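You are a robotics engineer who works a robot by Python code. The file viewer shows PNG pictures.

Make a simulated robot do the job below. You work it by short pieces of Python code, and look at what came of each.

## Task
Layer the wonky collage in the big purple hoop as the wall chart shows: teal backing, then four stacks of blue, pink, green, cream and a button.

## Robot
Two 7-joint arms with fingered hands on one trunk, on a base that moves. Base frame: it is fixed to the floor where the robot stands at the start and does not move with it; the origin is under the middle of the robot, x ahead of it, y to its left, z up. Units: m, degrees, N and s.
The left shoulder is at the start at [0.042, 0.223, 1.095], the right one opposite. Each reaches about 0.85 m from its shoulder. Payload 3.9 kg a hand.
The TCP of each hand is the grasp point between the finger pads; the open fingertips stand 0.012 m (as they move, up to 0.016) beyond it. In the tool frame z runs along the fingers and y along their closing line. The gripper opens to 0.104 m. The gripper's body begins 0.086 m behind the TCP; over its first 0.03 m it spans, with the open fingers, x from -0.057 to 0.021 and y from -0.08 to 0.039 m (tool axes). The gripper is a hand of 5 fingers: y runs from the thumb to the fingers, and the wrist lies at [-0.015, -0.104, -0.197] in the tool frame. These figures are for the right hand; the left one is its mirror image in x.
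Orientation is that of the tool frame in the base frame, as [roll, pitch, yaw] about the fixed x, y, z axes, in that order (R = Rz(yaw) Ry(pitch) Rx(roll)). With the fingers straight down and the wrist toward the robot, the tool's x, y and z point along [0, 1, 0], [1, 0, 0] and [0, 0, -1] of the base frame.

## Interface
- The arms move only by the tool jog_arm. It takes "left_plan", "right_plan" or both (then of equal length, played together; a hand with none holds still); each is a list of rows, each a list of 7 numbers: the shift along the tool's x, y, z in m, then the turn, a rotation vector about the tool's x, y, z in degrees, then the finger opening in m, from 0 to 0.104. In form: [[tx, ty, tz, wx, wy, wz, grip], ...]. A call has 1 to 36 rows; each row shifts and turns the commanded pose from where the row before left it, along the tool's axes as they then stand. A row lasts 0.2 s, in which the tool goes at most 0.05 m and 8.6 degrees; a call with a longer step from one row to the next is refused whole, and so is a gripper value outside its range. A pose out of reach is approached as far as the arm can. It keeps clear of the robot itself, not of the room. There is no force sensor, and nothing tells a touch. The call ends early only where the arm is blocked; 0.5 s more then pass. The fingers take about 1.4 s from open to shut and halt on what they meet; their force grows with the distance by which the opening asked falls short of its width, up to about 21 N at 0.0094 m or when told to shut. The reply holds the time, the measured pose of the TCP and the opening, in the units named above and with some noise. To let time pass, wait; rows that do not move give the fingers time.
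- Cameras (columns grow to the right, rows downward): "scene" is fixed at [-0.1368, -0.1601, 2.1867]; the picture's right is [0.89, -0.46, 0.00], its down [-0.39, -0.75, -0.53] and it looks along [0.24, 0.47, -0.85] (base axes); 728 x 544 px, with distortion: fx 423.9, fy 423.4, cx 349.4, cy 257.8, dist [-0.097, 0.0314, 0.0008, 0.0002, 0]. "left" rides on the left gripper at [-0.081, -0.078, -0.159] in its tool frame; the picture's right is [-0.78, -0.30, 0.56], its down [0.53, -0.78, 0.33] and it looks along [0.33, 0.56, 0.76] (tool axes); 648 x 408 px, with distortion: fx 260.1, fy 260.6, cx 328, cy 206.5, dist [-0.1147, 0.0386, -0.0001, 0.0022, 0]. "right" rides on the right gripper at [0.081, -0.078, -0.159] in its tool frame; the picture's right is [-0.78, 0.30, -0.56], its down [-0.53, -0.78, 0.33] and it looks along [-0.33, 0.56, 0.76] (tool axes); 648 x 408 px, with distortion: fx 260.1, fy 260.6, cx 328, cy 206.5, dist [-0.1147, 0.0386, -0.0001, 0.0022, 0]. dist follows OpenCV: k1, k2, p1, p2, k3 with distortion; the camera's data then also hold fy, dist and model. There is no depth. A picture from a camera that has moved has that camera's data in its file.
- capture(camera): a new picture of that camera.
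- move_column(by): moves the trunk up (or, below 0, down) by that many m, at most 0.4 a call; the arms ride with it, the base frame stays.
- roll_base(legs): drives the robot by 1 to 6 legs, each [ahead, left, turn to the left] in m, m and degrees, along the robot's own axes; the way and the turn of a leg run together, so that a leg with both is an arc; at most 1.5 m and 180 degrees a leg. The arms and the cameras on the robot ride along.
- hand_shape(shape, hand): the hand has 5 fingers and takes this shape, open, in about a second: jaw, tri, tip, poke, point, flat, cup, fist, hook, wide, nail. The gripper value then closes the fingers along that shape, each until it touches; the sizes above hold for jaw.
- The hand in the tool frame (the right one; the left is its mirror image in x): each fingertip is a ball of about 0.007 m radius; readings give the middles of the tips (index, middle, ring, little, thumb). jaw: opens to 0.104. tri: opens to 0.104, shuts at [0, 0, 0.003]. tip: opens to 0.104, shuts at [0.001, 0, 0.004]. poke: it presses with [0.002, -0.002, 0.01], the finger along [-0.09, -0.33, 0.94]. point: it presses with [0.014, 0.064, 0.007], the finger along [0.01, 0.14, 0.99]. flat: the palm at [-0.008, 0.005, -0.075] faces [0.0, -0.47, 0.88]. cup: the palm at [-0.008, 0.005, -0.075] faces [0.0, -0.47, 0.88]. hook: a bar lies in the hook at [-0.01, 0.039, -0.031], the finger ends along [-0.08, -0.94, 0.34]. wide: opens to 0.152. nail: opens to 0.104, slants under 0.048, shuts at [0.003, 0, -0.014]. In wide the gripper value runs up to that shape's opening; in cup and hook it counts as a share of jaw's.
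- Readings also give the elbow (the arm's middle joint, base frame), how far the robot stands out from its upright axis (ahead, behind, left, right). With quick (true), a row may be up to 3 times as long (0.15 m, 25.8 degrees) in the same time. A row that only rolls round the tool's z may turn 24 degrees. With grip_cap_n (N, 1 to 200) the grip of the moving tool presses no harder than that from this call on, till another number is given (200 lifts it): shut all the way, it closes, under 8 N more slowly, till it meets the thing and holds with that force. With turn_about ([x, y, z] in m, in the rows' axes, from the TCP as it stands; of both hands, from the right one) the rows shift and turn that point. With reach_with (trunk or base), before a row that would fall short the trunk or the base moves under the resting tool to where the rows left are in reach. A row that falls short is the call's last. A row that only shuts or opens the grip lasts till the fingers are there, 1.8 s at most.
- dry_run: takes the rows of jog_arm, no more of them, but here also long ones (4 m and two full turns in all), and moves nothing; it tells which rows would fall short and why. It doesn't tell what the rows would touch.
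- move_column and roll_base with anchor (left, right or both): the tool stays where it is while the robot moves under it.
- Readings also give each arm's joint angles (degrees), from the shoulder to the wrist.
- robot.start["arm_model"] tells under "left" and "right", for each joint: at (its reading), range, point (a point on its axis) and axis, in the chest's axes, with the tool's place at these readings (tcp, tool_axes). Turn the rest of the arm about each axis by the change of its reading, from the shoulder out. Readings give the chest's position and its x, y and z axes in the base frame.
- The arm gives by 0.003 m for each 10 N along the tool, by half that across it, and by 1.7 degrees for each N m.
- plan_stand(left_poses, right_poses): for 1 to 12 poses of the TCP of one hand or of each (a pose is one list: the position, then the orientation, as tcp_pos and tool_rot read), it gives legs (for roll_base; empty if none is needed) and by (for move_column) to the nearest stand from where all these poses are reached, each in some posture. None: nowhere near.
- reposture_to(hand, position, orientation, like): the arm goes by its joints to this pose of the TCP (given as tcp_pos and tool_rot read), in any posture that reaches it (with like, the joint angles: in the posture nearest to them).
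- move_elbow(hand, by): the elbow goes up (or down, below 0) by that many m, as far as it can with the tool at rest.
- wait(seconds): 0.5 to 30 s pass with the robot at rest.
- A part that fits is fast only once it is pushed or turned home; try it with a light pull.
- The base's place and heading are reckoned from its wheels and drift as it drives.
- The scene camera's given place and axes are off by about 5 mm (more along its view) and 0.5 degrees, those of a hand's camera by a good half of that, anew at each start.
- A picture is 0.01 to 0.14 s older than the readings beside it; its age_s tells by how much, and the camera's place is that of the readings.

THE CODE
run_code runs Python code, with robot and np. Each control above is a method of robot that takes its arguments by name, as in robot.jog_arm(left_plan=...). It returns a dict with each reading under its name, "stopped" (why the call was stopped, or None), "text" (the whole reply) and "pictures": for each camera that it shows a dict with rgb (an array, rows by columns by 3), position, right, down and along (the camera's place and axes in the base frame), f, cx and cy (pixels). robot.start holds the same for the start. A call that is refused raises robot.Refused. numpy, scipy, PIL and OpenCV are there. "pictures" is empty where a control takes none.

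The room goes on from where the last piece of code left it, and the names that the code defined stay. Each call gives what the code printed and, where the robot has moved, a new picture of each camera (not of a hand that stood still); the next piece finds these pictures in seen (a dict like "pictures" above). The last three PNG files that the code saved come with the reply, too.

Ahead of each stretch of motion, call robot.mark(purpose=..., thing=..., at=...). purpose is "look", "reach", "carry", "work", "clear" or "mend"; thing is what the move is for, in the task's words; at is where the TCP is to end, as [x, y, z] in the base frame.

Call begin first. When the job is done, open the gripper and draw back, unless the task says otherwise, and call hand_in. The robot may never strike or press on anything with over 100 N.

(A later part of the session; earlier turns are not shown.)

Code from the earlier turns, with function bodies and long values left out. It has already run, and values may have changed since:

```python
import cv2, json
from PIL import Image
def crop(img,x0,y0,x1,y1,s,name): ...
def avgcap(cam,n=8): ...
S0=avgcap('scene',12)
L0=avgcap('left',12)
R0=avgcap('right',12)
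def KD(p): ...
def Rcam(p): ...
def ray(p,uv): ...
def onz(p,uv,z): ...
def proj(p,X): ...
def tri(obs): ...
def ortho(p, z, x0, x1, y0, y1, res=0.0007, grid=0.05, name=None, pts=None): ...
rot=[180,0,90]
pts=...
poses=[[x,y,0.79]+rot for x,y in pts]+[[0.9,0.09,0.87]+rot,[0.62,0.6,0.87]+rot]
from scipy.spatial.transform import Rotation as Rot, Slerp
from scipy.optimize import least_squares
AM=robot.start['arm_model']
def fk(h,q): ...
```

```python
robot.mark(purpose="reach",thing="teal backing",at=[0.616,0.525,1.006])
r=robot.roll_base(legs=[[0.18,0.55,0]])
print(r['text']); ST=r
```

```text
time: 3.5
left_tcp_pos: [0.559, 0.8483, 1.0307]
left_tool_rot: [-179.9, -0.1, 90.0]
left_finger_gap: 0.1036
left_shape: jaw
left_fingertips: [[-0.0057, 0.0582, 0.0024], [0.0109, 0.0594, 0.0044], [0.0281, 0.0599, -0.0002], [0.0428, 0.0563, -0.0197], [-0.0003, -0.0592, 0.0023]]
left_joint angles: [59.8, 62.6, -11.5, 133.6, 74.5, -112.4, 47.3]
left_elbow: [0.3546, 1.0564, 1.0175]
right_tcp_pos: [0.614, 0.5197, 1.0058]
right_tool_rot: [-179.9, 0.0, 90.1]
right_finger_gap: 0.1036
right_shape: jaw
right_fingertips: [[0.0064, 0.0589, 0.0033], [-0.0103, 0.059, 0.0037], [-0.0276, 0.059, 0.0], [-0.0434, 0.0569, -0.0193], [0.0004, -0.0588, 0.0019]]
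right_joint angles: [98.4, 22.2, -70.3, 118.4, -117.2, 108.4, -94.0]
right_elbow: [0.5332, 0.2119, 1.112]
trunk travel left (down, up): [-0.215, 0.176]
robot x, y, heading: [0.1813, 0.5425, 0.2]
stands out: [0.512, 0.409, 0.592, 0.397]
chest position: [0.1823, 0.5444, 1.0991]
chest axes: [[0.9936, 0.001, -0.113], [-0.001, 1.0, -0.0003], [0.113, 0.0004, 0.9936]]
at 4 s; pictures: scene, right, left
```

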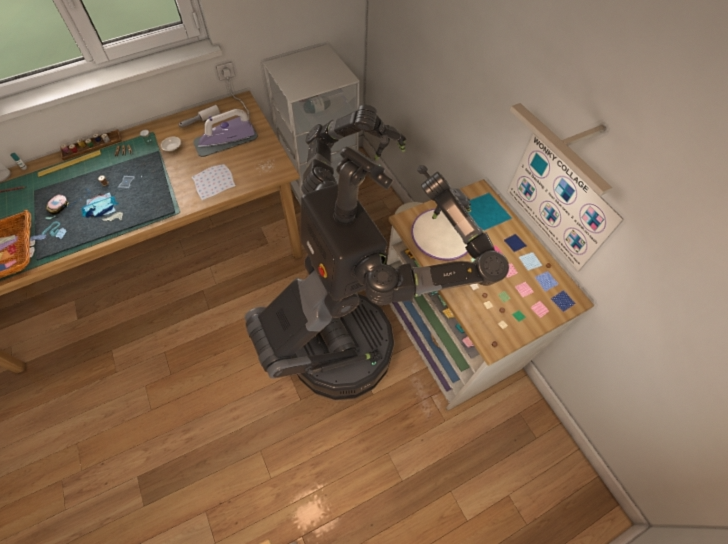

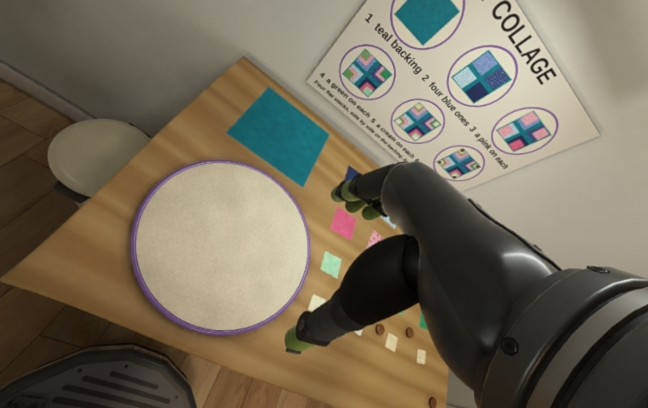

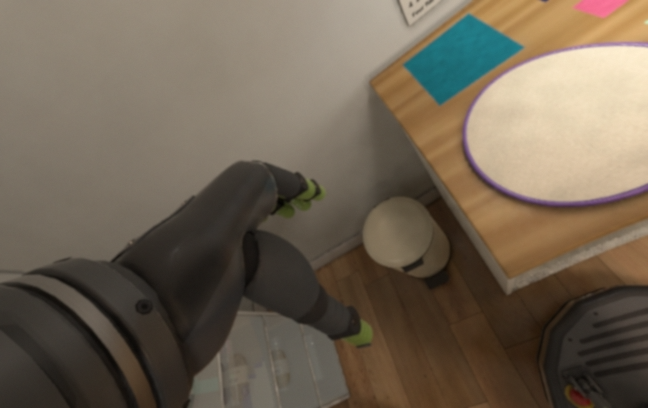

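```python
S1=avgcap('scene',8); L1=avgcap('left',8); R1=avgcap('right',10)
# chart rectified on plane x=1.01
def wall(p,x,y0,y1,z0,z1,res,name):
    ys=np.arange(y1,y0,-res); zs=np.arange(z1,z0,-res)
    Y,Z=np.meshgrid(ys,zs); uv=proj(p,np.c_[np.full(Y.size,x),Y.ravel(),Z.ravel()]).astype(np.float32)
    im=cv2.remap(p['rgb'],uv[:,0].reshape(Y.shape),uv[:,1].reshape(Y.shape),cv2.INTER_LANCZOS4); Image.fromarray(im).save(name)
wall(R1,1.012,0.13,0.61,0.80,1.17,0.00035,'a.png')
ortho(R1,0.78,0.48,1.03,0.2,0.78,res=0.0005,name='b.png')
crop(R1['rgb'],110,70,370,350,4,'c.png')
```

```text
at 4 s; pictures: a.png, b.png, c.png
```

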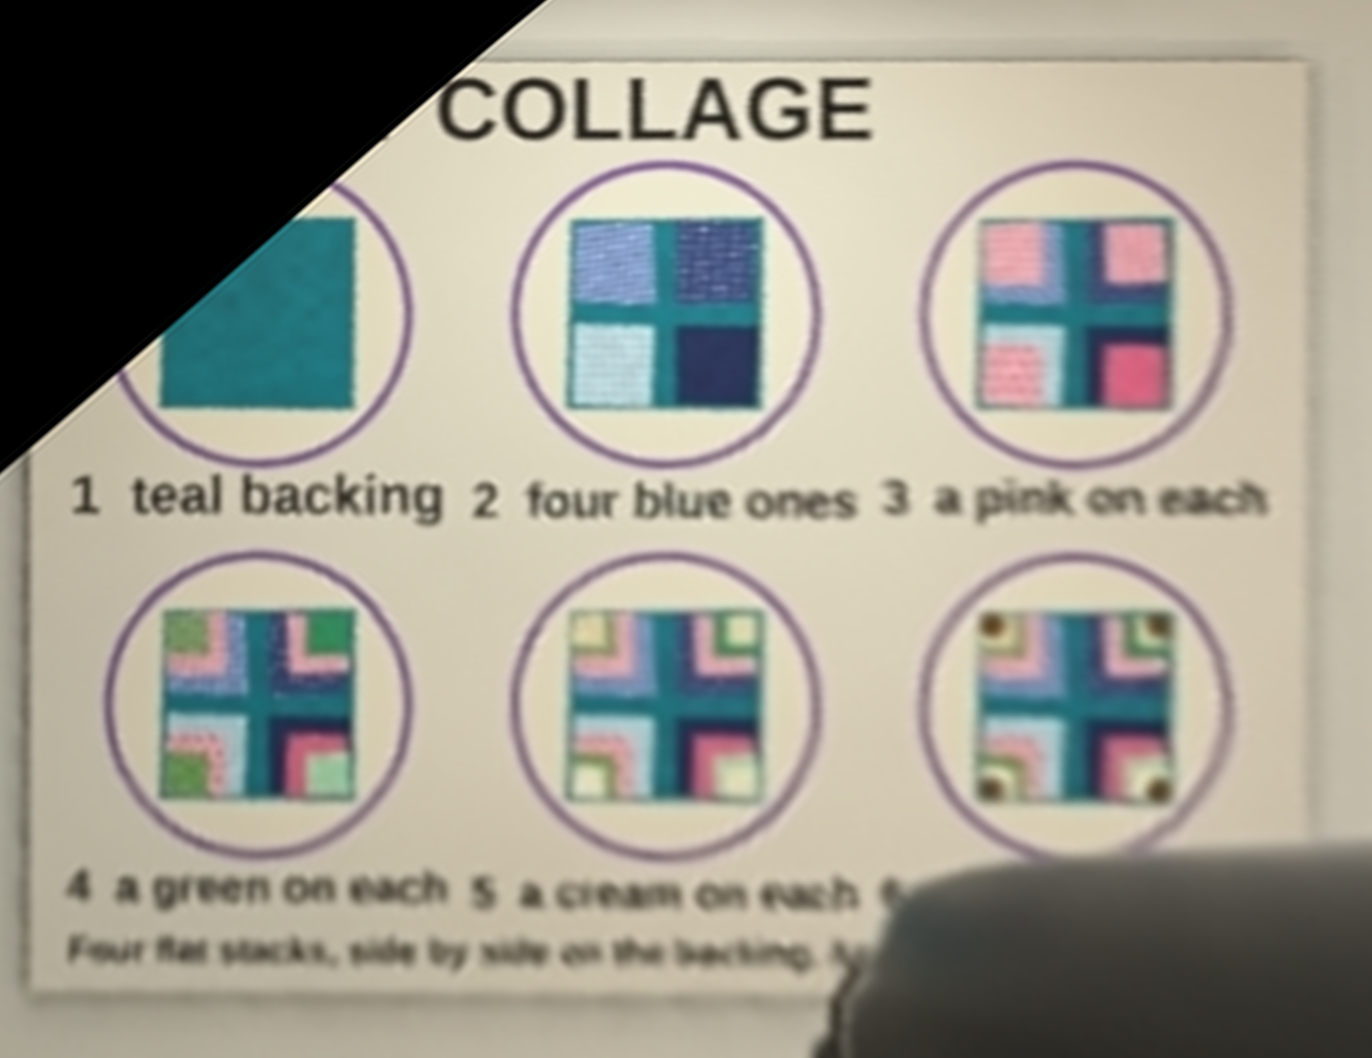

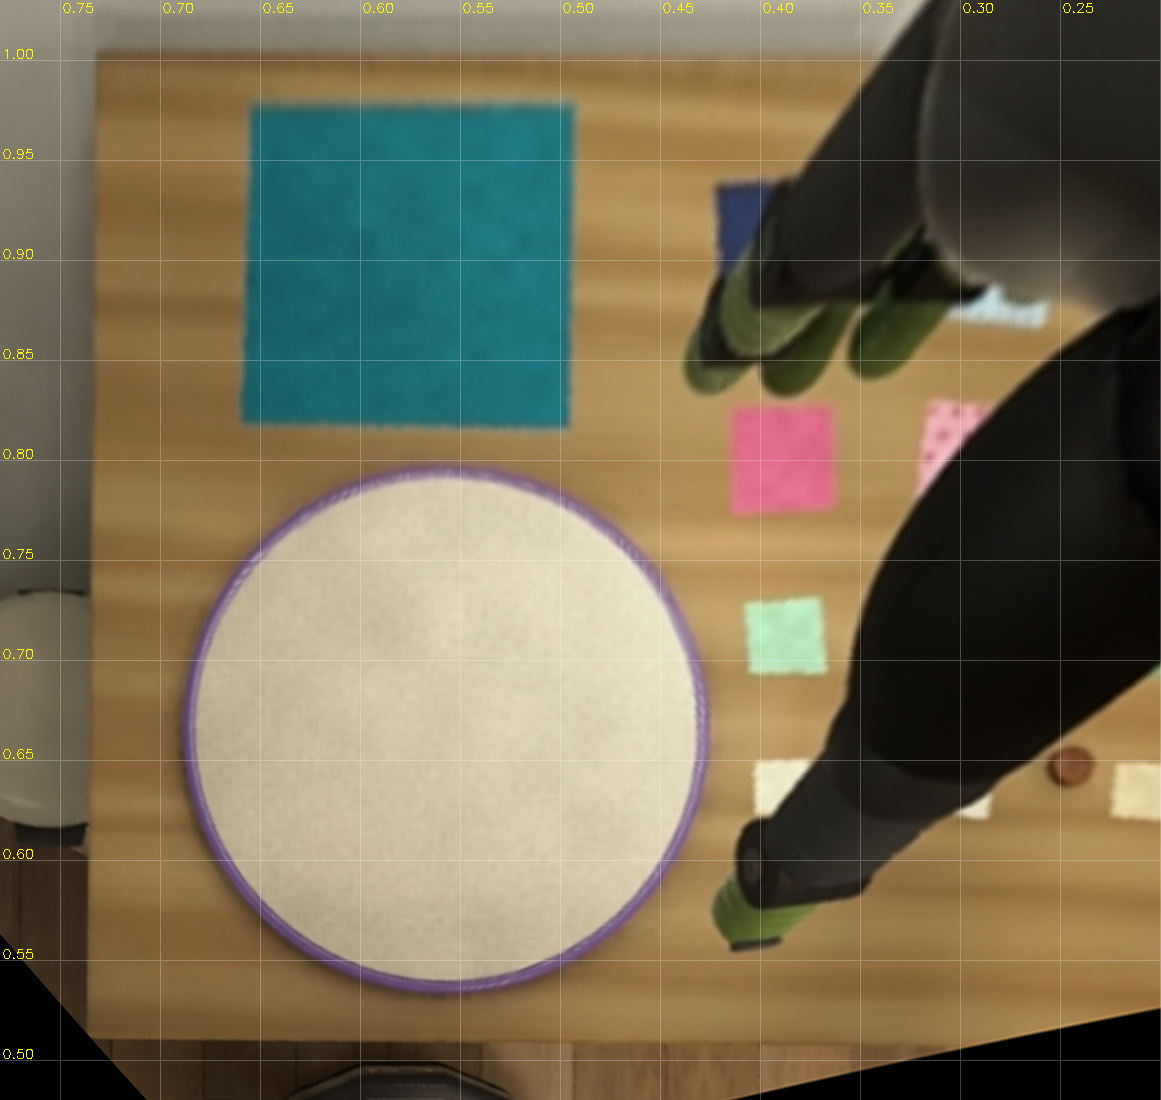

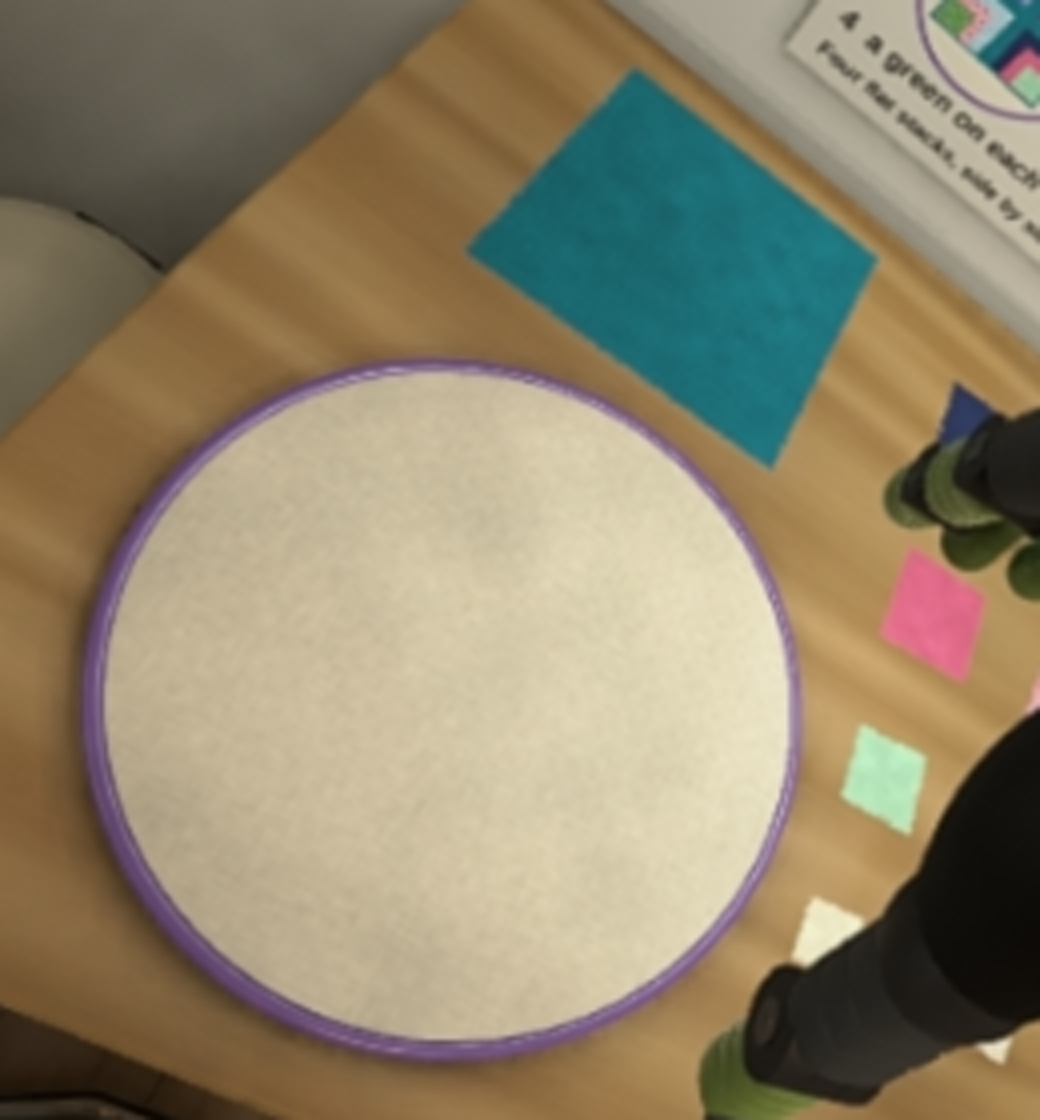

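```python
def Ryaw(yaw,tilt=0):
    return Rot.from_euler('xyz',[180,0,yaw],degrees=True).as_matrix()
def ik_margin(h,pos,R,cp,cR,q0):
    pc=cR.T@(np.array(pos)-cp); Rc=cR.T@R
    rng=np.array(AM[h]['range']); mid=rng.mean(1); half=(rng[:,1]-rng[:,0])/2
    def f(q):
        p,Rr,pts=fk(h,q)
        m=np.maximum(0,np.abs(q-mid)-(half-25))
        return np.r_[(p-pc)*1000,Rot.from_matrix(Rr@Rc.T).as_rotvec()*300,m*0.02,(q-q0)*0.002]
    s=least_squares(f,np.clip(q0,rng[:,0]+.1,rng[:,1]-.1),bounds=(rng[:,0],rng[:,1]))
    q=s.x; p,Rr,pts=fk(h,q)
    return np.round(np.linalg.norm(p-pc),3),np.round((half-np.abs(q-mid)).min()),np.round(q),np.round(cR@pts[3]+cp,2)
q0=np.array(ST['right_joint angles'])
for (dx,dz,pit) in [(0.04,-0.1,12),(0.09,-0.2,20)]:
    cp=np.array([0.182+dx,0.544,1.099+dz]); cR=Rot.from_euler('y',pit,degrees=True).as_matrix()
    print('--',dz)
    for nm,xy in [('teal',(0.835,0.577)),('tealend',(0.605,0.557)),('nl',(0.60,0.62)),('fr',(0.73,0.49)),('b4',(0.9,0.09)),('btn',(0.955,0.237)),('btn2',(0.56,0.075)),('c1',(0.635,0.39))]:
        for yaw in (90,135):
            print(nm,yaw,*ik_margin('right',[*xy,0.80],Ryaw(yaw),cp,cR,q0))
# hoop fit
def hoop_pts(p,z=0.785,c=(0.665,0.558)):
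    out=[]
    img=p['rgb'].astype(np.float32)
    for a in np.radians(np.arange(0,360,5)):
        rr=np.arange(0.105,0.145,0.0002)
        W=np.c_[c[0]+rr*np.cos(a),c[1]+rr*np.sin(a),np.full(len(rr),z)]
        uv=proj(p,W).astype(np.float32)
        if uv.min()<2 or uv[:,0].max()>img.shape[1]-2 or uv[:,1].max()>img.shape[0]-2: continue
        v=cv2.remap(img,uv[None,:,0],uv[None,:,1],cv2.INTER_LINEAR)[0]; g=v[:,1]
        if g[:20].mean()<140: continue
        i=np.argmin(g); 
        if v[i,2]<v[i,1]: continue
        th=(g[:20].mean()+g[i])/2; j=np.where(g<th)[0][0]
        out.append(uv[j])
    return np.array(out)
for nm,p in [('R1',R1),('L1',L1),('S0',S0)]:
    uv=hoop_pts(p)
    for z in (0.78,0.79):
        W=onz(p,uv,z)
        s=least_squares(lambda c:np.hypot(W[:,0]-c[0],W[:,1]-c[1])-c[2],[0.665,0.558,0.125],loss='soft_l1',f_scale=0.001)
        print(nm,z,len(uv),np.round(s.x,4),np.round(np.std(s.fun),4))
ortho(L1,0.78,0.48,1.03,0.2,0.78,res=0.0005,name='b.png')
```

```text
-- -0.1
teal 90 0.0 30.0 [  96.    7.  -80.   73. -132.   81. -114.] [0.59 0.3  0.96]
teal 135 0.0 5.0 [ 106.   14.  -95.   70.  -93.   51. -167.] [0.58 0.26 1.01]
tealend 90 0.0 19.0 [ 115.   15. -100.  125. -118.   91.  -68.] [0.57 0.25 1.06]
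tealend 135 0.0 18.0 [  89.   29.  -75.  126. -123.   79. -130.] [0.55 0.18 0.93]
nl 90 0.0 24.0 [ 116.    3. -100.  116. -115.   91.  -66.] [0.58 0.32 1.07]
nl 135 0.0 24.0 [  91.   17.  -78.  120. -126.   81. -125.] [0.57 0.24 0.93]
fr 90 0.0 25.0 [  95.   28.  -81.  109. -130.   90. -102.] [0.56 0.18 0.96]
fr 135 0.0 21.0 [ 111.   37. -100.  105. -101.   50. -151.] [0.53 0.14 1.03]
b4 90 0.007 0.0 [ 107.   50.  -99.   55.  -90.   50. -172.] [0.48 0.08 1.01]
b4 135 0.084 0.0 [ 133.   51. -147.   85.  -93.   17. -172.] [0.45 0.07 1.09]
btn 90 0.0 9.0 [ 105.   31.  -96.   44.  -95.   53. -163.] [0.55 0.17 1.  ]
btn 135 0.071 0.0 [ 119.   40. -123.   75.  -90.   29. -172.] [0.51 0.12 1.05]
btn2 90 0.0 11.0 [  68.  115.  -66.  125.  -95.   41. -161.] [0.16 0.01 1.07]
btn2 135 0.0 6.0 [  -2.  141.  -44.  107. -149.  -44. -123.] [0.34 0.1  1.23]
c1 90 0.0 8.0 [  96.   51.  -82.  136. -127.   90.  -97.] [0.48 0.08 0.97]
c1 135 0.0 16.0 [ 119.   61. -109.  128. -102.   48. -153.] [0.43 0.04 1.04]
-- -0.2
teal 90 0.0 25.0 [ 117.   10.  -80.   83. -119.   90. -110.] [0.63 0.28 0.93]
teal 135 0.0 12.0 [ 120.   18.  -85.   81.  -94.   65. -160.] [0.62 0.24 0.94]
tealend 90 0.0 16.0 [142.  15. -92. 128. -96.  91. -67.] [0.58 0.26 1.06]
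tealend 135 0.0 13.0 [ 110.   25.  -65.  131. -106.   90. -122.] [0.61 0.2  0.89]
nl 90 0.0 24.0 [142.   3. -91. 118. -95.  91. -65.] [0.59 0.32 1.06]
nl 135 0.0 20.0 [ 113.   13.  -69.  124. -109.   90. -117.] [0.63 0.26 0.91]
fr 90 0.0 24.0 [ 127.   30.  -88.  116. -109.   91.  -95.] [0.59 0.17 0.97]
fr 135 0.0 22.0 [ 111.   38.  -70.  112. -100.   77. -150.] [0.58 0.13 0.9 ]
b4 90 0.0 0.0 [ 126.   56.  -96.   64.  -90.   64. -172.] [0.5  0.06 0.94]
b4 135 0.09 0.0 [ 153.   59. -139.   94.  -90.   37. -172.] [0.45 0.05 1.  ]
btn 90 0.0 16.0 [ 123.   39.  -92.   62.  -99.   66. -156.] [0.57 0.13 0.94]
btn 135 0.069 0.0 [ 130.   48. -106.   83.  -90.   50. -172.] [0.53 0.09 0.96]
btn2 90 0.0 5.0 [ 137.  114.  -83.  127.  -88.   86. -167.] [0.2  0.01 0.83]
btn2 135 0.101 0.0 [ 170.  103. -106.  131.  -74.   99. -172.] [ 0.29 -0.    0.84]
c1 90 0.0 4.0 [ 134.   52.  -88.  140. -101.   91.  -92.] [0.51 0.07 0.98]
c1 135 0.0 10.0 [  97.   58.  -48.  134.  -92.   84. -152.] [0.49 0.05 0.86]
R1 0.78 61 [0.6659 0.5574 0.126 ] 0.0003
R1 0.79 61 [0.6625 0.5585 0.1227] 0.0003
L1 0.78 42 [0.672  0.5568 0.126 ] 0.0002
L1 0.79 42 [0.6673 0.5619 0.1229] 0.0002
S0 0.78 19 [0.666  0.5617 0.1229] 0.0003
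S0 0.79 19 [0.6603 0.5566 0.122 ] 0.0003
at 4 s; pictures: b.png
```

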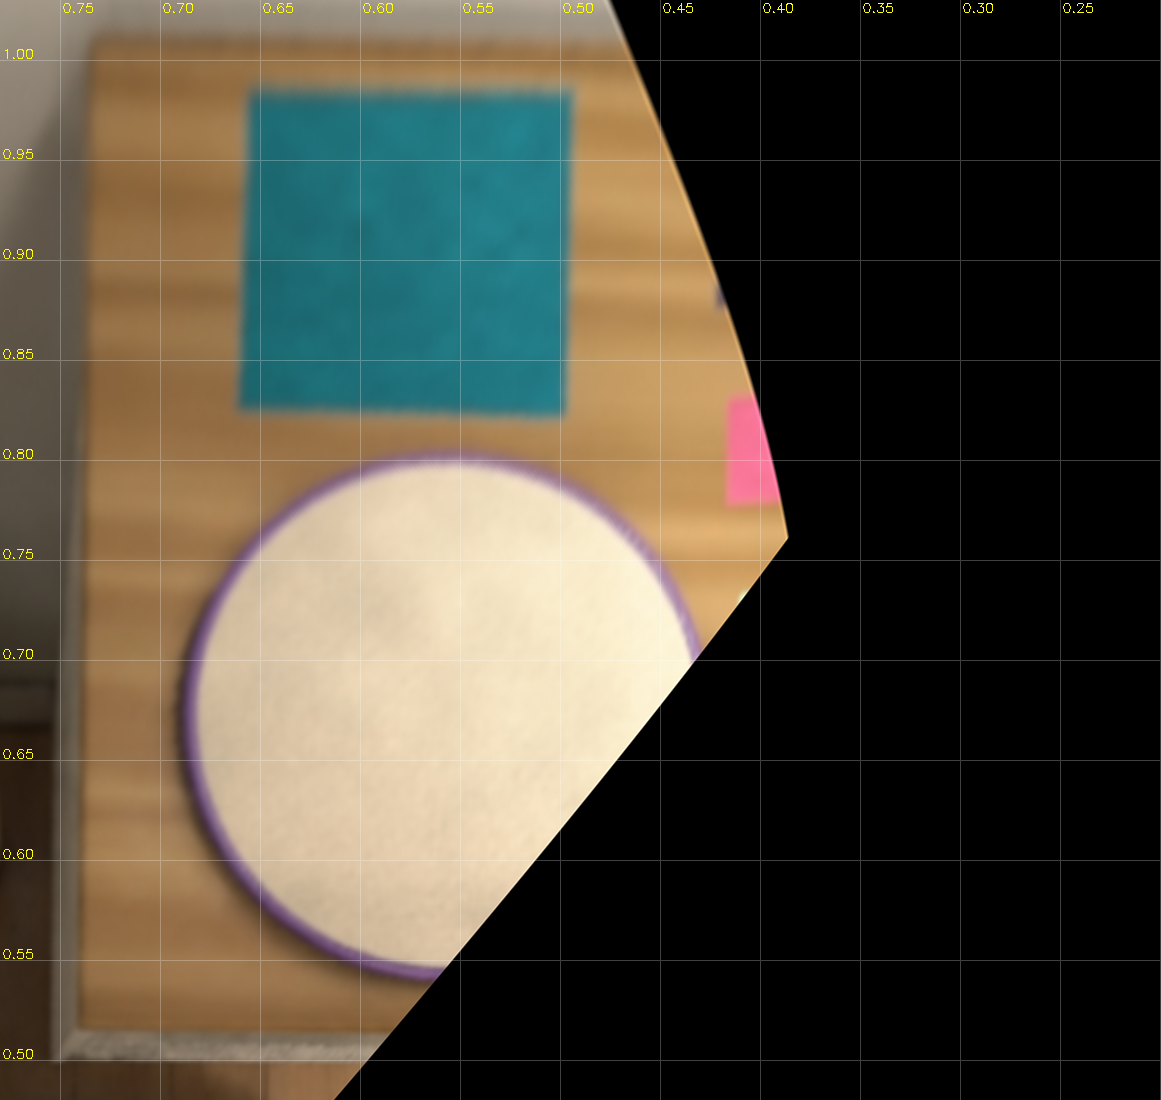

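```python
CMD={h:dict(p=np.array(ST[h+'_tcp_pos']),R=Rot.from_euler('xyz',ST[h+'_tool_rot'],degrees=True).as_matrix(),g=0.104) for h in ('left','right')}
def meas(h,r=None):
    r=r or ST
    return np.array(r[h+'_tcp_pos']),Rot.from_euler('xyz',r[h+'_tool_rot'],degrees=True).as_matrix()
def to_rows(h,seq):
    p,R=CMD[h]['p'].copy(),CMD[h]['R'].copy(); rows=[]
    for q,Q,g in seq:
        rows.append([*(R.T@(q-p)),*np.degrees(Rot.from_matrix(R.T@Q).as_rotvec()),float(g)]); p,R=q,Q
    return [[float(v) for v in r] for r in rows]
def line(h,p,R=None,g=None,n=None,vmax=0.045,start=None,ease=True):
    p0,R0_,g0=start or (CMD[h]['p'],CMD[h]['R'],CMD[h]['g'])
    p=np.array(p,float); R=R0_ if R is None else R; g=g0 if g is None else g
    rv=Rot.from_matrix(R0_.T@R).as_rotvec()
    if n is None:
        k=1.5 if ease else 1
        n=int(max(1,np.ceil(k*np.linalg.norm(p-p0)/vmax),np.ceil(k*np.degrees(np.linalg.norm(rv))/8.2)))
    t=np.arange(1,n+1)/n; s=3*t**2-2*t**3 if ease else t
    return [(p0+(p-p0)*a,R0_@Rot.from_rotvec(rv*a).as_matrix(),g0+(g-g0)*b) for a,b in zip(s,t)]
def show(r,h='right'):
    p,R=meas(h,r)
    print('t',r['time'],'stop',r['stopped'],'pos',p,'rot',r[h+'_tool_rot'],'err mm',np.round((p-CMD[h]['p'])*1000,1),'gap',r[h+'_finger_gap'],'q',r[h+'_joint angles'])
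    ft=np.array(r[h+'_fingertips']); print('   idx',ft[0],'thumb',ft[4])
def go(right=None,left=None,**kw):
    global ST
    a={}
    if right: a['right_plan']=to_rows('right',right)
    if left: a['left_plan']=to_rows('left',left)
    r=robot.jog_arm(**a,**kw); ST=r
    for h,s in (('right',right),('left',left)):
        if s:
            CMD[h]=dict(p=s[-1][0].copy(),R=s[-1][1].copy(),g=s[-1][2]); show(r,h)
    if r['stopped']: print(r['text'])
    return r
sr=line('right',[0.850,0.577,1.02],Ryaw(90),0.04,n=12); sl=line('left',[0.66,0.89,1.05],Ryaw(30),n=12)
d=robot.dry_run(right_plan=to_rows('right',sr),left_plan=to_rows('left',sl))['text']; print(d)
if 'short' not in d:
    robot.mark(purpose="reach",thing="teal backing",at=[0.85,0.577,0.79])
    ST=robot.hand_shape(shape='tip',hand='right'); print(ST['right_fingertips'],ST['right_finger_gap'])
    r=go(sr,sl); print(r['text'])
```

```text
every row is in reach
left fingertips at the last pose, as now bent (base frame): [[0.683, 0.838, 1.049], [0.699, 0.845, 1.048], [0.714, 0.853, 1.052], [0.725, 0.863, 1.071], [0.63, 0.942, 1.05]]
right fingertips at the last pose, as now bent (base frame): [[0.908, 0.582, 1.018], [0.909, 0.565, 1.017], [0.909, 0.548, 1.021], [0.907, 0.533, 1.04], [0.791, 0.576, 1.019]]
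[[0.0009, 0.0583, 0.0032], [-0.0094, -0.0042, -0.0455], [-0.0244, -0.0075, -0.0539], [-0.037, -0.0081, -0.0565], [0.0004, -0.0588, 0.0019]] 0.1036
t 8.1 stop None pos [0.8504 0.5766 1.02  ] rot [-179.9, 0.1, 90.1] err mm [ 0.4 -0.4  0. ] gap 0.0402 q [106.3, 0.1, -82.0, 50.6, -116.1, 78.8, -128.9]
   idx [0.0011 0.0257 0.004 ] thumb [ 0.0003 -0.0277  0.003 ]
t 8.1 stop None pos [0.6591 0.8913 1.0507] rot [179.8, 0.2, 29.9] err mm [-0.9  1.3  0.7] gap 0.1036 q [75.3, 56.9, -26.3, 88.5, 97.3, -103.6, -29.6]
   idx [-0.0057  0.0582  0.0024] thumb [-0.0003 -0.0592  0.0023]
time: 8.1
left_tcp_pos: [0.6591, 0.8913, 1.0507]
left_tool_rot: [179.8, 0.2, 29.9]
left_finger_gap: 0.1036
left_shape: jaw
left_fingertips: [[-0.0057, 0.0582, 0.0024], [0.0109, 0.0594, 0.0044], [0.0281, 0.0599, -0.0002], [0.0428, 0.0563, -0.0197], [-0.0003, -0.0592, 0.0023]]
left_joint angles: [75.3, 56.9, -26.3, 88.5, 97.3, -103.6, -29.6]
left_elbow: [0.4012, 1.0377, 1.0476]
right_tcp_pos: [0.8504, 0.5766, 1.02]
right_tool_rot: [-179.9, 0.1, 90.1]
right_finger_gap: 0.0402
right_shape: tip
right_fingertips: [[0.0011, 0.0257, 0.004], [-0.009, -0.0039, -0.0466], [-0.0256, -0.0073, -0.055], [-0.0365, -0.0084, -0.062], [0.0003, -0.0277, 0.003]]
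right_joint angles: [106.3, 0.1, -82.0, 50.6, -116.1, 78.8, -128.9]
right_elbow: [0.5471, 0.3383, 1.1516]
left joints allow a turn about the tool's z of: [80.0, -200.0]
right joints allow a turn about the tool's z of: [30.0, -30.0]
trunk travel left (down, up): [-0.215, 0.176]
robot x, y, heading: [0.1813, 0.5425, 0.2]
stands out: [0.722, 0.408, 0.567, 0.276]
chest position: [0.1828, 0.5468, 1.099]
chest axes: [[0.9934, 0.0009, -0.1143], [-0.0011, 1.0, -0.0019], [0.1143, 0.002, 0.9934]]
at 8 s; pictures: scene, right, left
```

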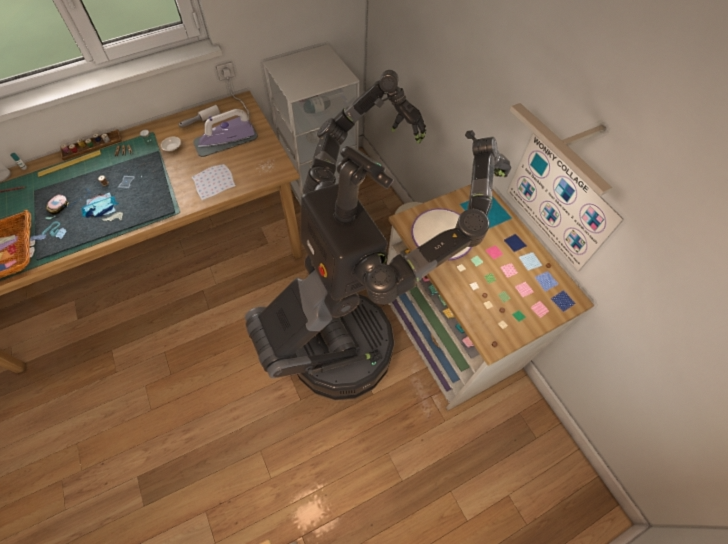

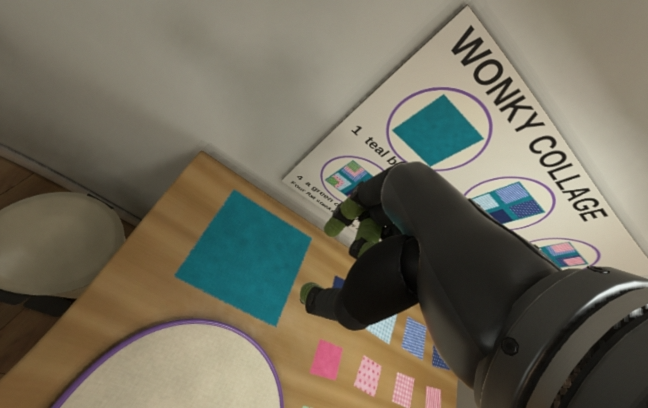

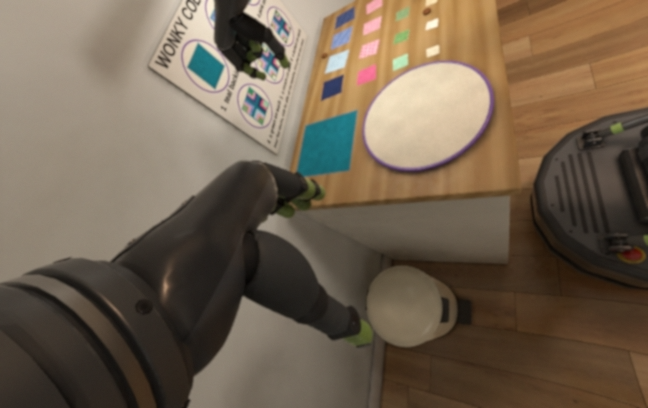

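```python
R2=avgcap('right',8); L2=avgcap('left',8); ST2=ST
r=robot.move_column(by=-0.16); ST=r; print(r['text'])
R3=avgcap('right',8); L3=avgcap('left',8); ST3=ST
```

```text
time: 10.7
left_tcp_pos: [0.6581, 0.8907, 0.8929]
left_tool_rot: [179.8, -0.3, 29.9]
left_finger_gap: 0.1036
left_shape: jaw
left_fingertips: [[-0.0057, 0.0582, 0.0024], [0.0109, 0.0594, 0.0044], [0.0281, 0.0599, -0.0002], [0.0428, 0.0563, -0.0197], [-0.0003, -0.0592, 0.0023]]
left_joint angles: [85.6, 60.7, -11.4, 101.5, 103.6, -111.3, -19.3]
left_elbow: [0.451, 1.0526, 0.8468]
right_tcp_pos: [0.8486, 0.5765, 0.8634]
right_tool_rot: [-180.0, 0.2, 90.1]
right_finger_gap: 0.0402
right_shape: tip
right_fingertips: [[0.0011, 0.0257, 0.004], [-0.009, -0.0039, -0.0466], [-0.0256, -0.0073, -0.055], [-0.0365, -0.0084, -0.062], [0.0003, -0.0277, 0.003]]
right_joint angles: [129.5, 8.4, -85.2, 74.1, -109.9, 86.1, -114.6]
right_elbow: [0.611, 0.2955, 1.0001]
trunk travel left (down, up): [-0.055, 0.336]
robot x, y, heading: [0.1813, 0.5425, 0.2]
stands out: [0.72, 0.456, 0.582, 0.316]
chest position: [0.264, 0.5452, 0.9183]
chest axes: [[0.9209, 0.0004, -0.3897], [-0.0012, 1.0, -0.0018], [0.3897, 0.0022, 0.9209]]
at 11 s; pictures: scene, right, left
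```

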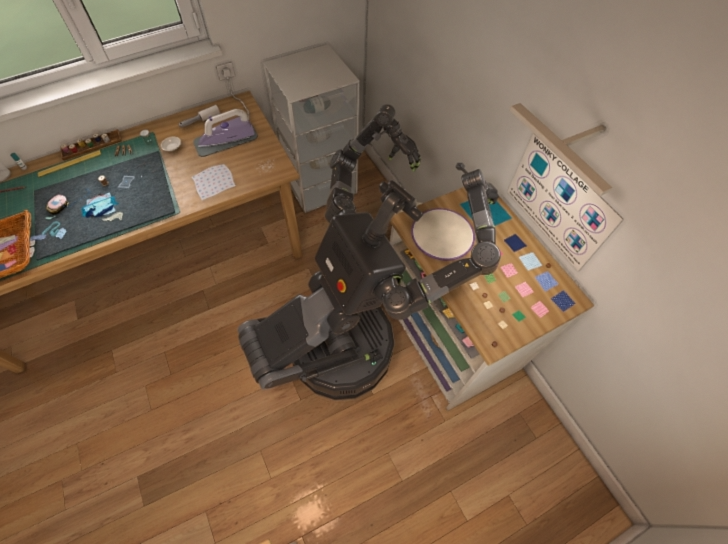

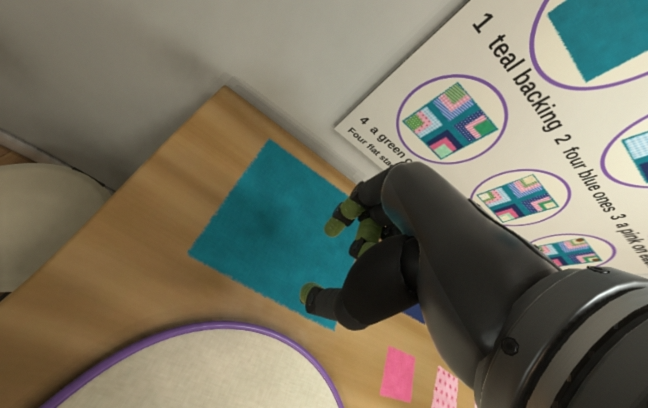

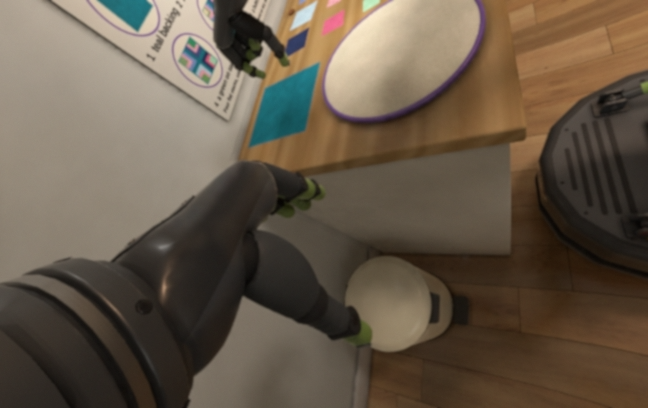

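```python
for i in range(4):
    r=robot.capture(camera='right'); p=r['pictures']['right']; print(p['position'],p['along'],r.get('right_tcp_pos'),r.get('right_tool_rot'))
print(r.keys())
def edge_pts(p,quad,z,w=0.006,n=9,mask=None,minc=18,margin=0.15):
    img=p['rgb'].astype(np.float32); out=[]
    quad=np.array(quad,float); c=quad.mean(0)
    for k in range(4):
        a,b=quad[k],quad[(k+1)%4]; t=(b-a)/np.linalg.norm(b-a); nn=np.array([t[1],-t[0]])
        if nn@((a+b)/2-c)<0: nn=-nn
        for s in np.linspace(margin,1-margin,n):
            rr=np.arange(-w,w,0.0001); acc=0; ok=True
            for ds in (-0.001,0,0.001):
                W=np.c_[(a+(b-a)*s+t*ds)[None]+rr[:,None]*nn,np.full(len(rr),z)]
                uv=proj(p,W).astype(np.float32)
                if uv.min()<2 or uv[:,0].max()>img.shape[1]-3 or uv[:,1].max()>img.shape[0]-3: ok=False;break
                if mask is not None and mask[uv[:,1].astype(int),uv[:,0].astype(int)].any(): ok=False;break
                acc=acc+cv2.remap(img,uv[None,:,0],uv[None,:,1],cv2.INTER_LINEAR)[0]/3
                if ds==0: uv0=uv
            if not ok: continue
            m=len(rr)//5; ci,co=acc[:m].mean(0),acc[-m:].mean(0); dlt=co-ci
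            if np.linalg.norm(dlt)<minc: continue
            f=(acc-ci)@dlt/(dlt@dlt)
            cs=np.cumsum(f-0.5); j=int(np.argmin(cs))
            if j<m//2 or j>len(rr)-m//2: continue
            out.append((k,*uv0[j]))
    return np.array(out)
HM=np.zeros((408,648),np.uint8)
cv2.fillPoly(HM,[np.array([(325,190),(355,168),(395,155),(430,158),(560,258),(648,270),(648,408),(455,408),(425,330),(400,312),(340,340),(280,360),(280,325),(296,300),(296,280),(325,280),(335,260),(320,235)])],1)
def sq(c,s,a=0):
    R=np.array([[np.cos(np.radians(a)),-np.sin(np.radians(a))],[np.sin(np.radians(a)),np.cos(np.radians(a))]])
    return np.array(c)+(np.array([[1,1],[1,-1],[-1,-1],[-1,1]])*s/2)@R.T
def quad_from(p,E,z,init):
    W=onz(p,E[:,1:],z)[:,:2]; k=E[:,0].astype(int); init=np.array(init)
    def f(v):
        Q=v.reshape(4,2); a=Q[k]; t=Q[(k+1)%4]-a; t=t/np.linalg.norm(t,axis=1,keepdims=True)
        d=(W-a); D=Q-init; D=D-D.mean(0)
        return np.r_[(d[:,0]*t[:,1]-d[:,1]*t[:,0])*1000,D.ravel()*30,(Q-init).mean(0)*3]
    s=least_squares(f,init.ravel(),loss='soft_l1',f_scale=0.4); return s.x.reshape(4,2)
Q={'teal':sq((0.897,0.576),0.16,-1),'p1':sq((0.80,0.388),0.052,1),'g1':sq((0.712,0.388),0.037,2),'p2':sq((0.80,0.293),0.052,-3)}
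for nm in Q:
  for vn,p in (('R1',R1),('R2',R2),('R3',R3)):
    E=edge_pts(p,Q[nm],0.78,w=0.008,mask=HM)
    if len(E)>12:
        q=quad_from(p,E,0.78,Q[nm]); print(nm,vn,len(E),np.round(q.ravel(),4))
ortho(R3,0.78,0.7,1.03,0.3,0.78,res=0.0005,name='a.png');ortho(R2,0.78,0.7,1.03,0.3,0.78,res=0.0005,name='b.png')
```

```text
[0.7687 0.6589 1.0217] [ 0.5554 -0.3357 -0.7608] None None
[0.7687 0.6589 1.0217] [ 0.5554 -0.3357 -0.7608] None None
[0.7687 0.6589 1.0217] [ 0.5554 -0.3357 -0.7608] None None
[0.7687 0.6589 1.0217] [ 0.5554 -0.3357 -0.7608] None None
dict_keys(['stopped', 'text', 'taken', 'pictures'])
teal R1 36 [0.9775 0.6543 0.9772 0.4933 0.8156 0.496  0.8191 0.6592]
teal R2 35 [0.9809 0.6555 0.9802 0.4934 0.8183 0.4954 0.8215 0.6595]
teal R3 20 [0.9777 0.6546 0.9779 0.4955 0.817  0.4983 0.8202 0.6592]
p1 R2 26 [0.8273 0.4137 0.8301 0.3635 0.779  0.3612 0.7762 0.4137]
p1 R3 27 [0.8281 0.4151 0.8288 0.365  0.7769 0.3623 0.776  0.4149]
g1 R1 13 [0.73   0.408  0.7314 0.3702 0.6941 0.3689 0.6934 0.405 ]
p2 R2 36 [0.8336 0.3158 0.8233 0.2657 0.775  0.2695 0.7811 0.3215]
at 11 s; pictures: a.png, b.png
```

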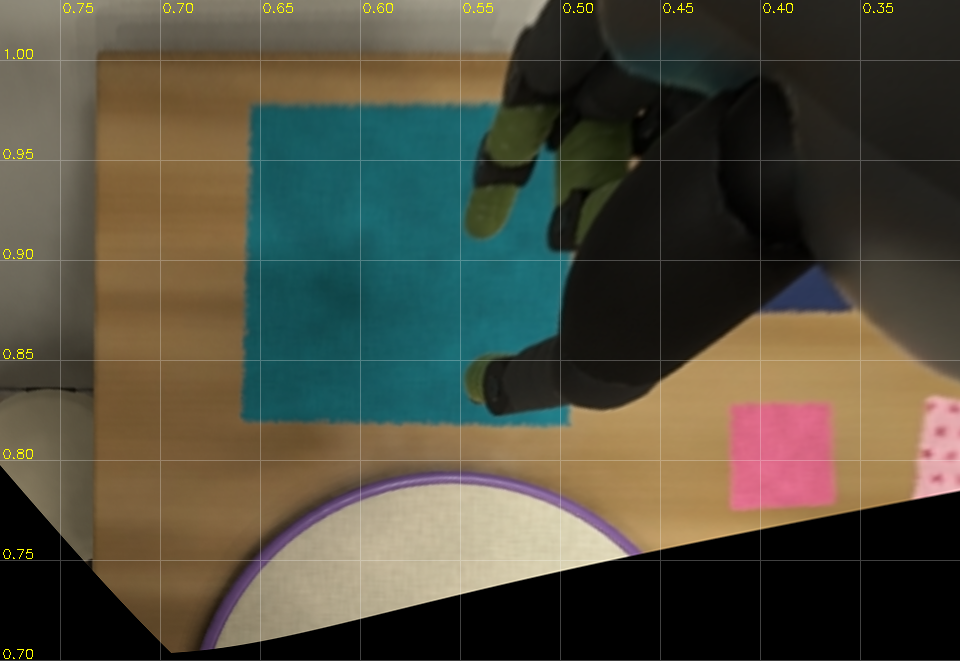

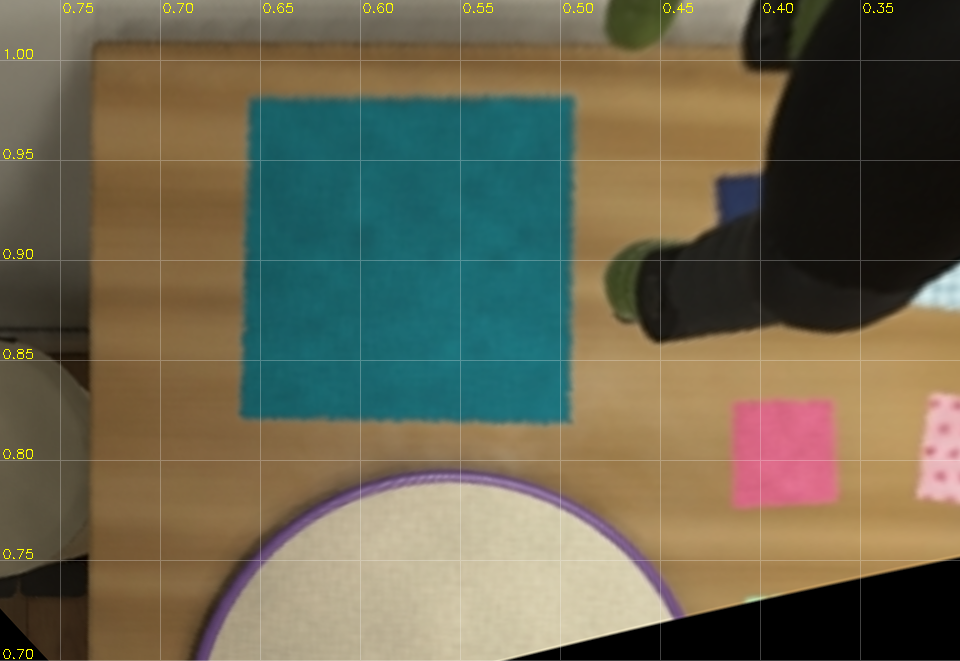

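```python
def corr(p,he):
    # he: 3 translation (camera axes), 3 rotvec (camera axes)
    Rc=Rcam(p).T; q=dict(p)
    q['position']=np.array(p['position'])+Rc@he[:3]
    Rn=Rc@Rot.from_rotvec(he[3:]).as_matrix()
    q['right'],q['down'],q['along']=Rn.T
    return q
def tipsW(st,h='right'):
    p,R=meas(h,st); return p+np.array(st[h+'_fingertips'])@R.T
def draw_tips(p,st,name,box=(270,180,400,340),s=7):
    x0,y0,x1,y1=box
    im=cv2.resize(p['rgb'][y0:y1,x0:x1],None,fx=s,fy=s,interpolation=cv2.INTER_CUBIC)
    T=tipsW(st)
    for i in (0,4):
        uv=proj(p,T[i])[0]; rad=0.007*p['f']/np.linalg.norm(T[i]-p['position'])
        cv2.circle(im,(int((uv[0]-x0+.5)*s),int((uv[1]-y0+.5)*s)),int(rad*s),(255,0,0),1)
    Image.fromarray(im).save(name)
def hoop_pts2(p,z=0.785,c=(0.664,0.558),mask=None):
    out=[]; img=p['rgb'].astype(np.float32)
    for a in np.radians(np.arange(0,360,4)):
        rr=np.arange(0.114,0.134,0.0001)
        W=np.c_[c[0]+rr*np.cos(a),c[1]+rr*np.sin(a),np.full(len(rr),z)]
        uv=proj(p,W).astype(np.float32)
        if uv.min()<2 or uv[:,0].max()>img.shape[1]-3 or uv[:,1].max()>img.shape[0]-3: continue
        if mask is not None and mask[uv[:,1].astype(int),uv[:,0].astype(int)].any(): continue
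        v=cv2.remap(img,uv[None,:,0],uv[None,:,1],cv2.INTER_LINEAR)[0]; g=v[:,1]-v[:,2]
        i=np.argmin(g); th=(g[:30].mean()+g[i])/2
        if g[i]>-10: continue
        out.append(uv[np.where(g<th)[0][0]])
    return np.array(out)
views=[R1,R2,R3]
OB=[(vi,nm,edge_pts(p,Q[nm],0.78,w=0.008,mask=HM,n=15 if nm=='teal' else 7)) for vi,p in enumerate(views) for nm in ('teal','p1')]
OB=[o for o in OB if len(o[2])>8]
HP=[hoop_pts2(p,mask=HM) for p in views]
def ba(x):
    he=x[:6]; z=x[6]; zh=x[7]; hc=x[8:11]; qs={'teal':x[11:19].reshape(4,2),'p1':x[19:27].reshape(4,2)}; dv=x[27:].reshape(-1,6)
    res=[he[:3]/0.003,he[3:]/0.005,(dv[:,:3]/0.0003).ravel(),(dv[:,3:]/0.001).ravel()]
    V=[corr(p,he+dv[i]) for i,p in enumerate(views)]
    for vi,nm,E in OB:
        W=onz(V[vi],E[:,1:],z)[:,:2]; k=E[:,0].astype(int); q=qs[nm]; a=q[k]; t=q[(k+1)%4]-a; t=t/np.linalg.norm(t,axis=1,keepdims=True); d=W-a
        res.append((d[:,0]*t[:,1]-d[:,1]*t[:,0])/0.0007)
    for vi,uv in enumerate(HP):
        W=onz(V[vi],uv,zh); res.append((np.hypot(W[:,0]-hc[0],W[:,1]-hc[1])-hc[2])/0.0007)
    return np.concatenate(res)
x0=np.r_[np.zeros(6),0.78,0.785,0.664,0.558,0.124,Q['teal'].ravel(),Q['p1'].ravel(),np.zeros(18)]
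s=least_squares(ba,x0,x_scale=0.001,loss='soft_l1'); sd=np.sqrt(np.diag(np.linalg.inv(s.jac.T@s.jac)))
print(np.round(s.x[:27],4)); print(np.round(sd[:11],4), np.std(s.fun))
HE=s.x[:6].copy()
draw_tips(R3,ST3,'a.png'); draw_tips(corr(R3,HE),ST3,'b.png')
```

```text
[ 0.      0.     -0.      0.      0.0028  0.0012  0.7772  0.784   0.6645
  0.5564  0.1243  0.9821  0.6538  0.9819  0.491   0.8188  0.4936  0.8218
  0.6588  0.8293  0.4114  0.8298  0.3604  0.7785  0.3583  0.7759  0.4113]
[0.003  0.003  0.003  0.0021 0.0022 0.0026 0.0032 0.0031 0.0031 0.0031
 0.0003] 0.3138090568413764
at 11 s; pictures: a.png, b.png
```

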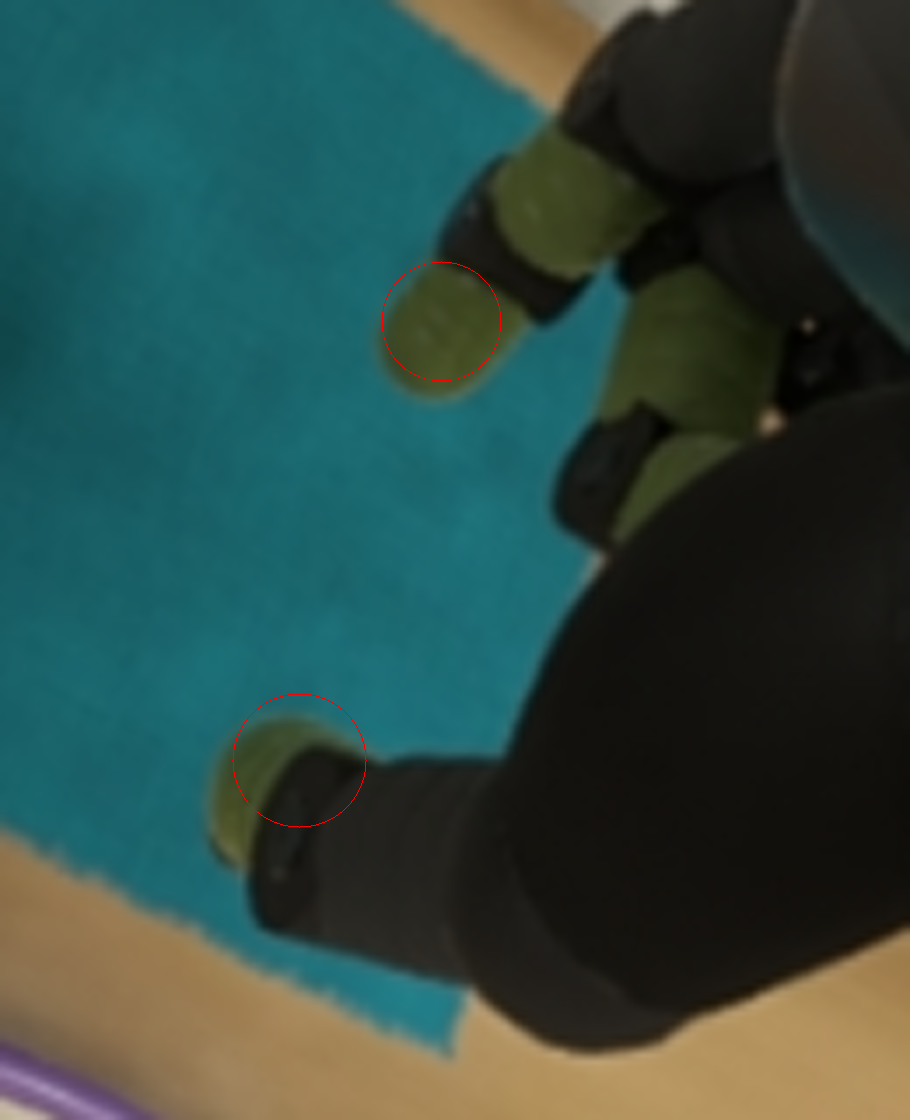

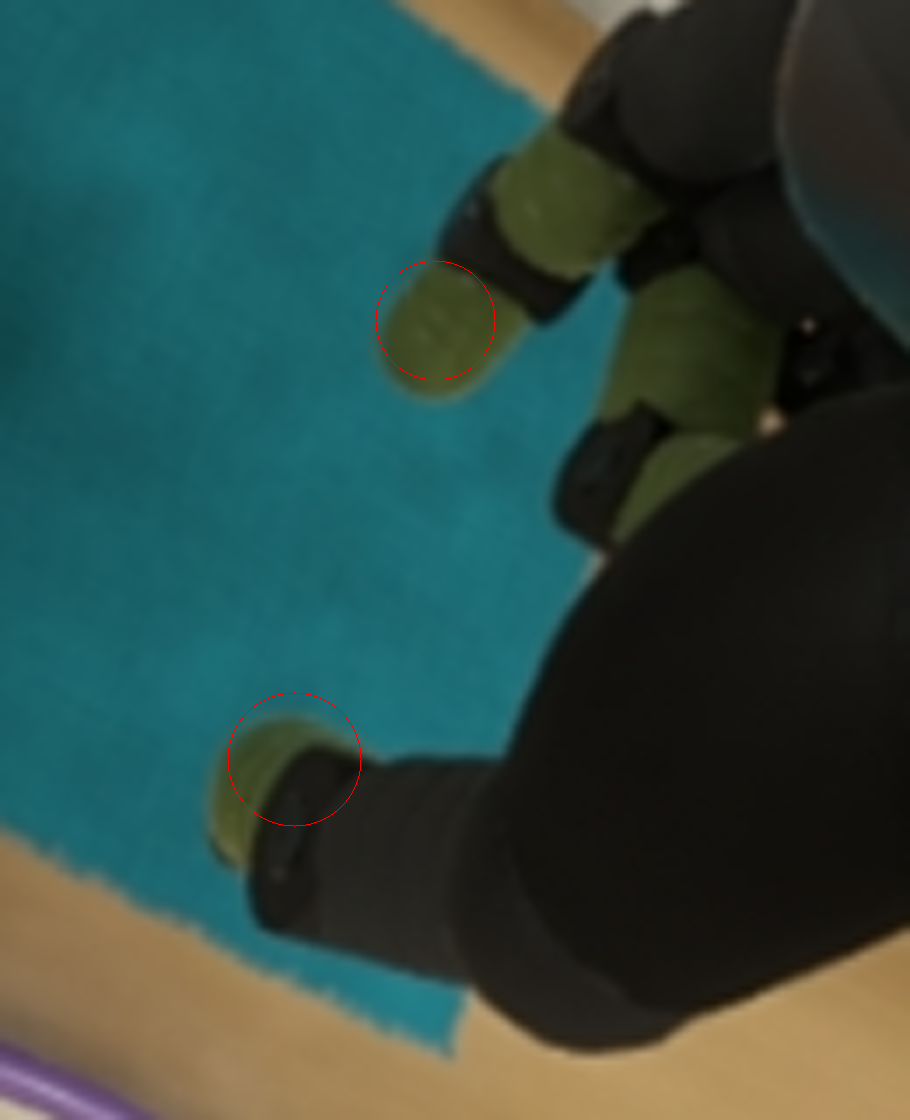

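```python
T3=tipsW(ST3)
def ba2(x):
    r=ba(x); v=corr(R3,x[:6])
    return np.r_[r,(proj(v,T3[0])[0]-[331.8,228.1])/0.8,(proj(v,T3[4])[0]-[309.4,292.1])/1.2]
s=least_squares(ba2,s.x,x_scale=0.001,loss='soft_l1'); sd=np.sqrt(np.diag(np.linalg.inv(s.jac.T@s.jac)))
print(np.round(s.x[:27],4)); print(np.round(sd[:11],4), np.std(s.fun)); HE=s.x[:6].copy()
for h in ('left','right'):
    p,R=meas(h); CMD[h]['p']=p; CMD[h]['R']=R
tq=s.x[11:19].reshape(4,2); print(tq.mean(0))
y=(tq[2,1]+tq[3,1])/2
robot.mark(purpose="reach",thing="teal backing",at=[0.856,y,0.789])
r=go(line('right',[0.856,y,0.7905],Ryaw(90),n=6))
```

```text
[ 5.000e-04 -2.000e-03  1.600e-03  3.000e-04  2.800e-03  9.000e-04
  7.769e-01  7.836e-01  6.672e-01  5.565e-01  1.243e-01  9.848e-01
  6.541e-01  9.847e-01  4.913e-01  8.215e-01  4.938e-01  8.245e-01
  6.591e-01  8.321e-01  4.116e-01  8.326e-01  3.607e-01  7.813e-01
  3.585e-01  7.787e-01  4.115e-01]
[0.0008 0.0008 0.0028 0.0021 0.0022 0.0026 0.0025 0.0024 0.0014 0.0015
 0.0003] 0.32405411809094353
[0.90386463 0.57459349]
t 12.4 stop None pos [0.8576 0.5764 0.792 ] rot [-179.9, -0.4, 90.1] err mm [ 1.6 -0.1  1.5] gap 0.041 q [123.2, 9.8, -89.0, 77.3, -114.9, 80.7, -110.5]
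   idx [0.0011 0.0257 0.004 ] thumb [-0.0003 -0.0289  0.0031]
at 12 s; pictures: scene, right
```

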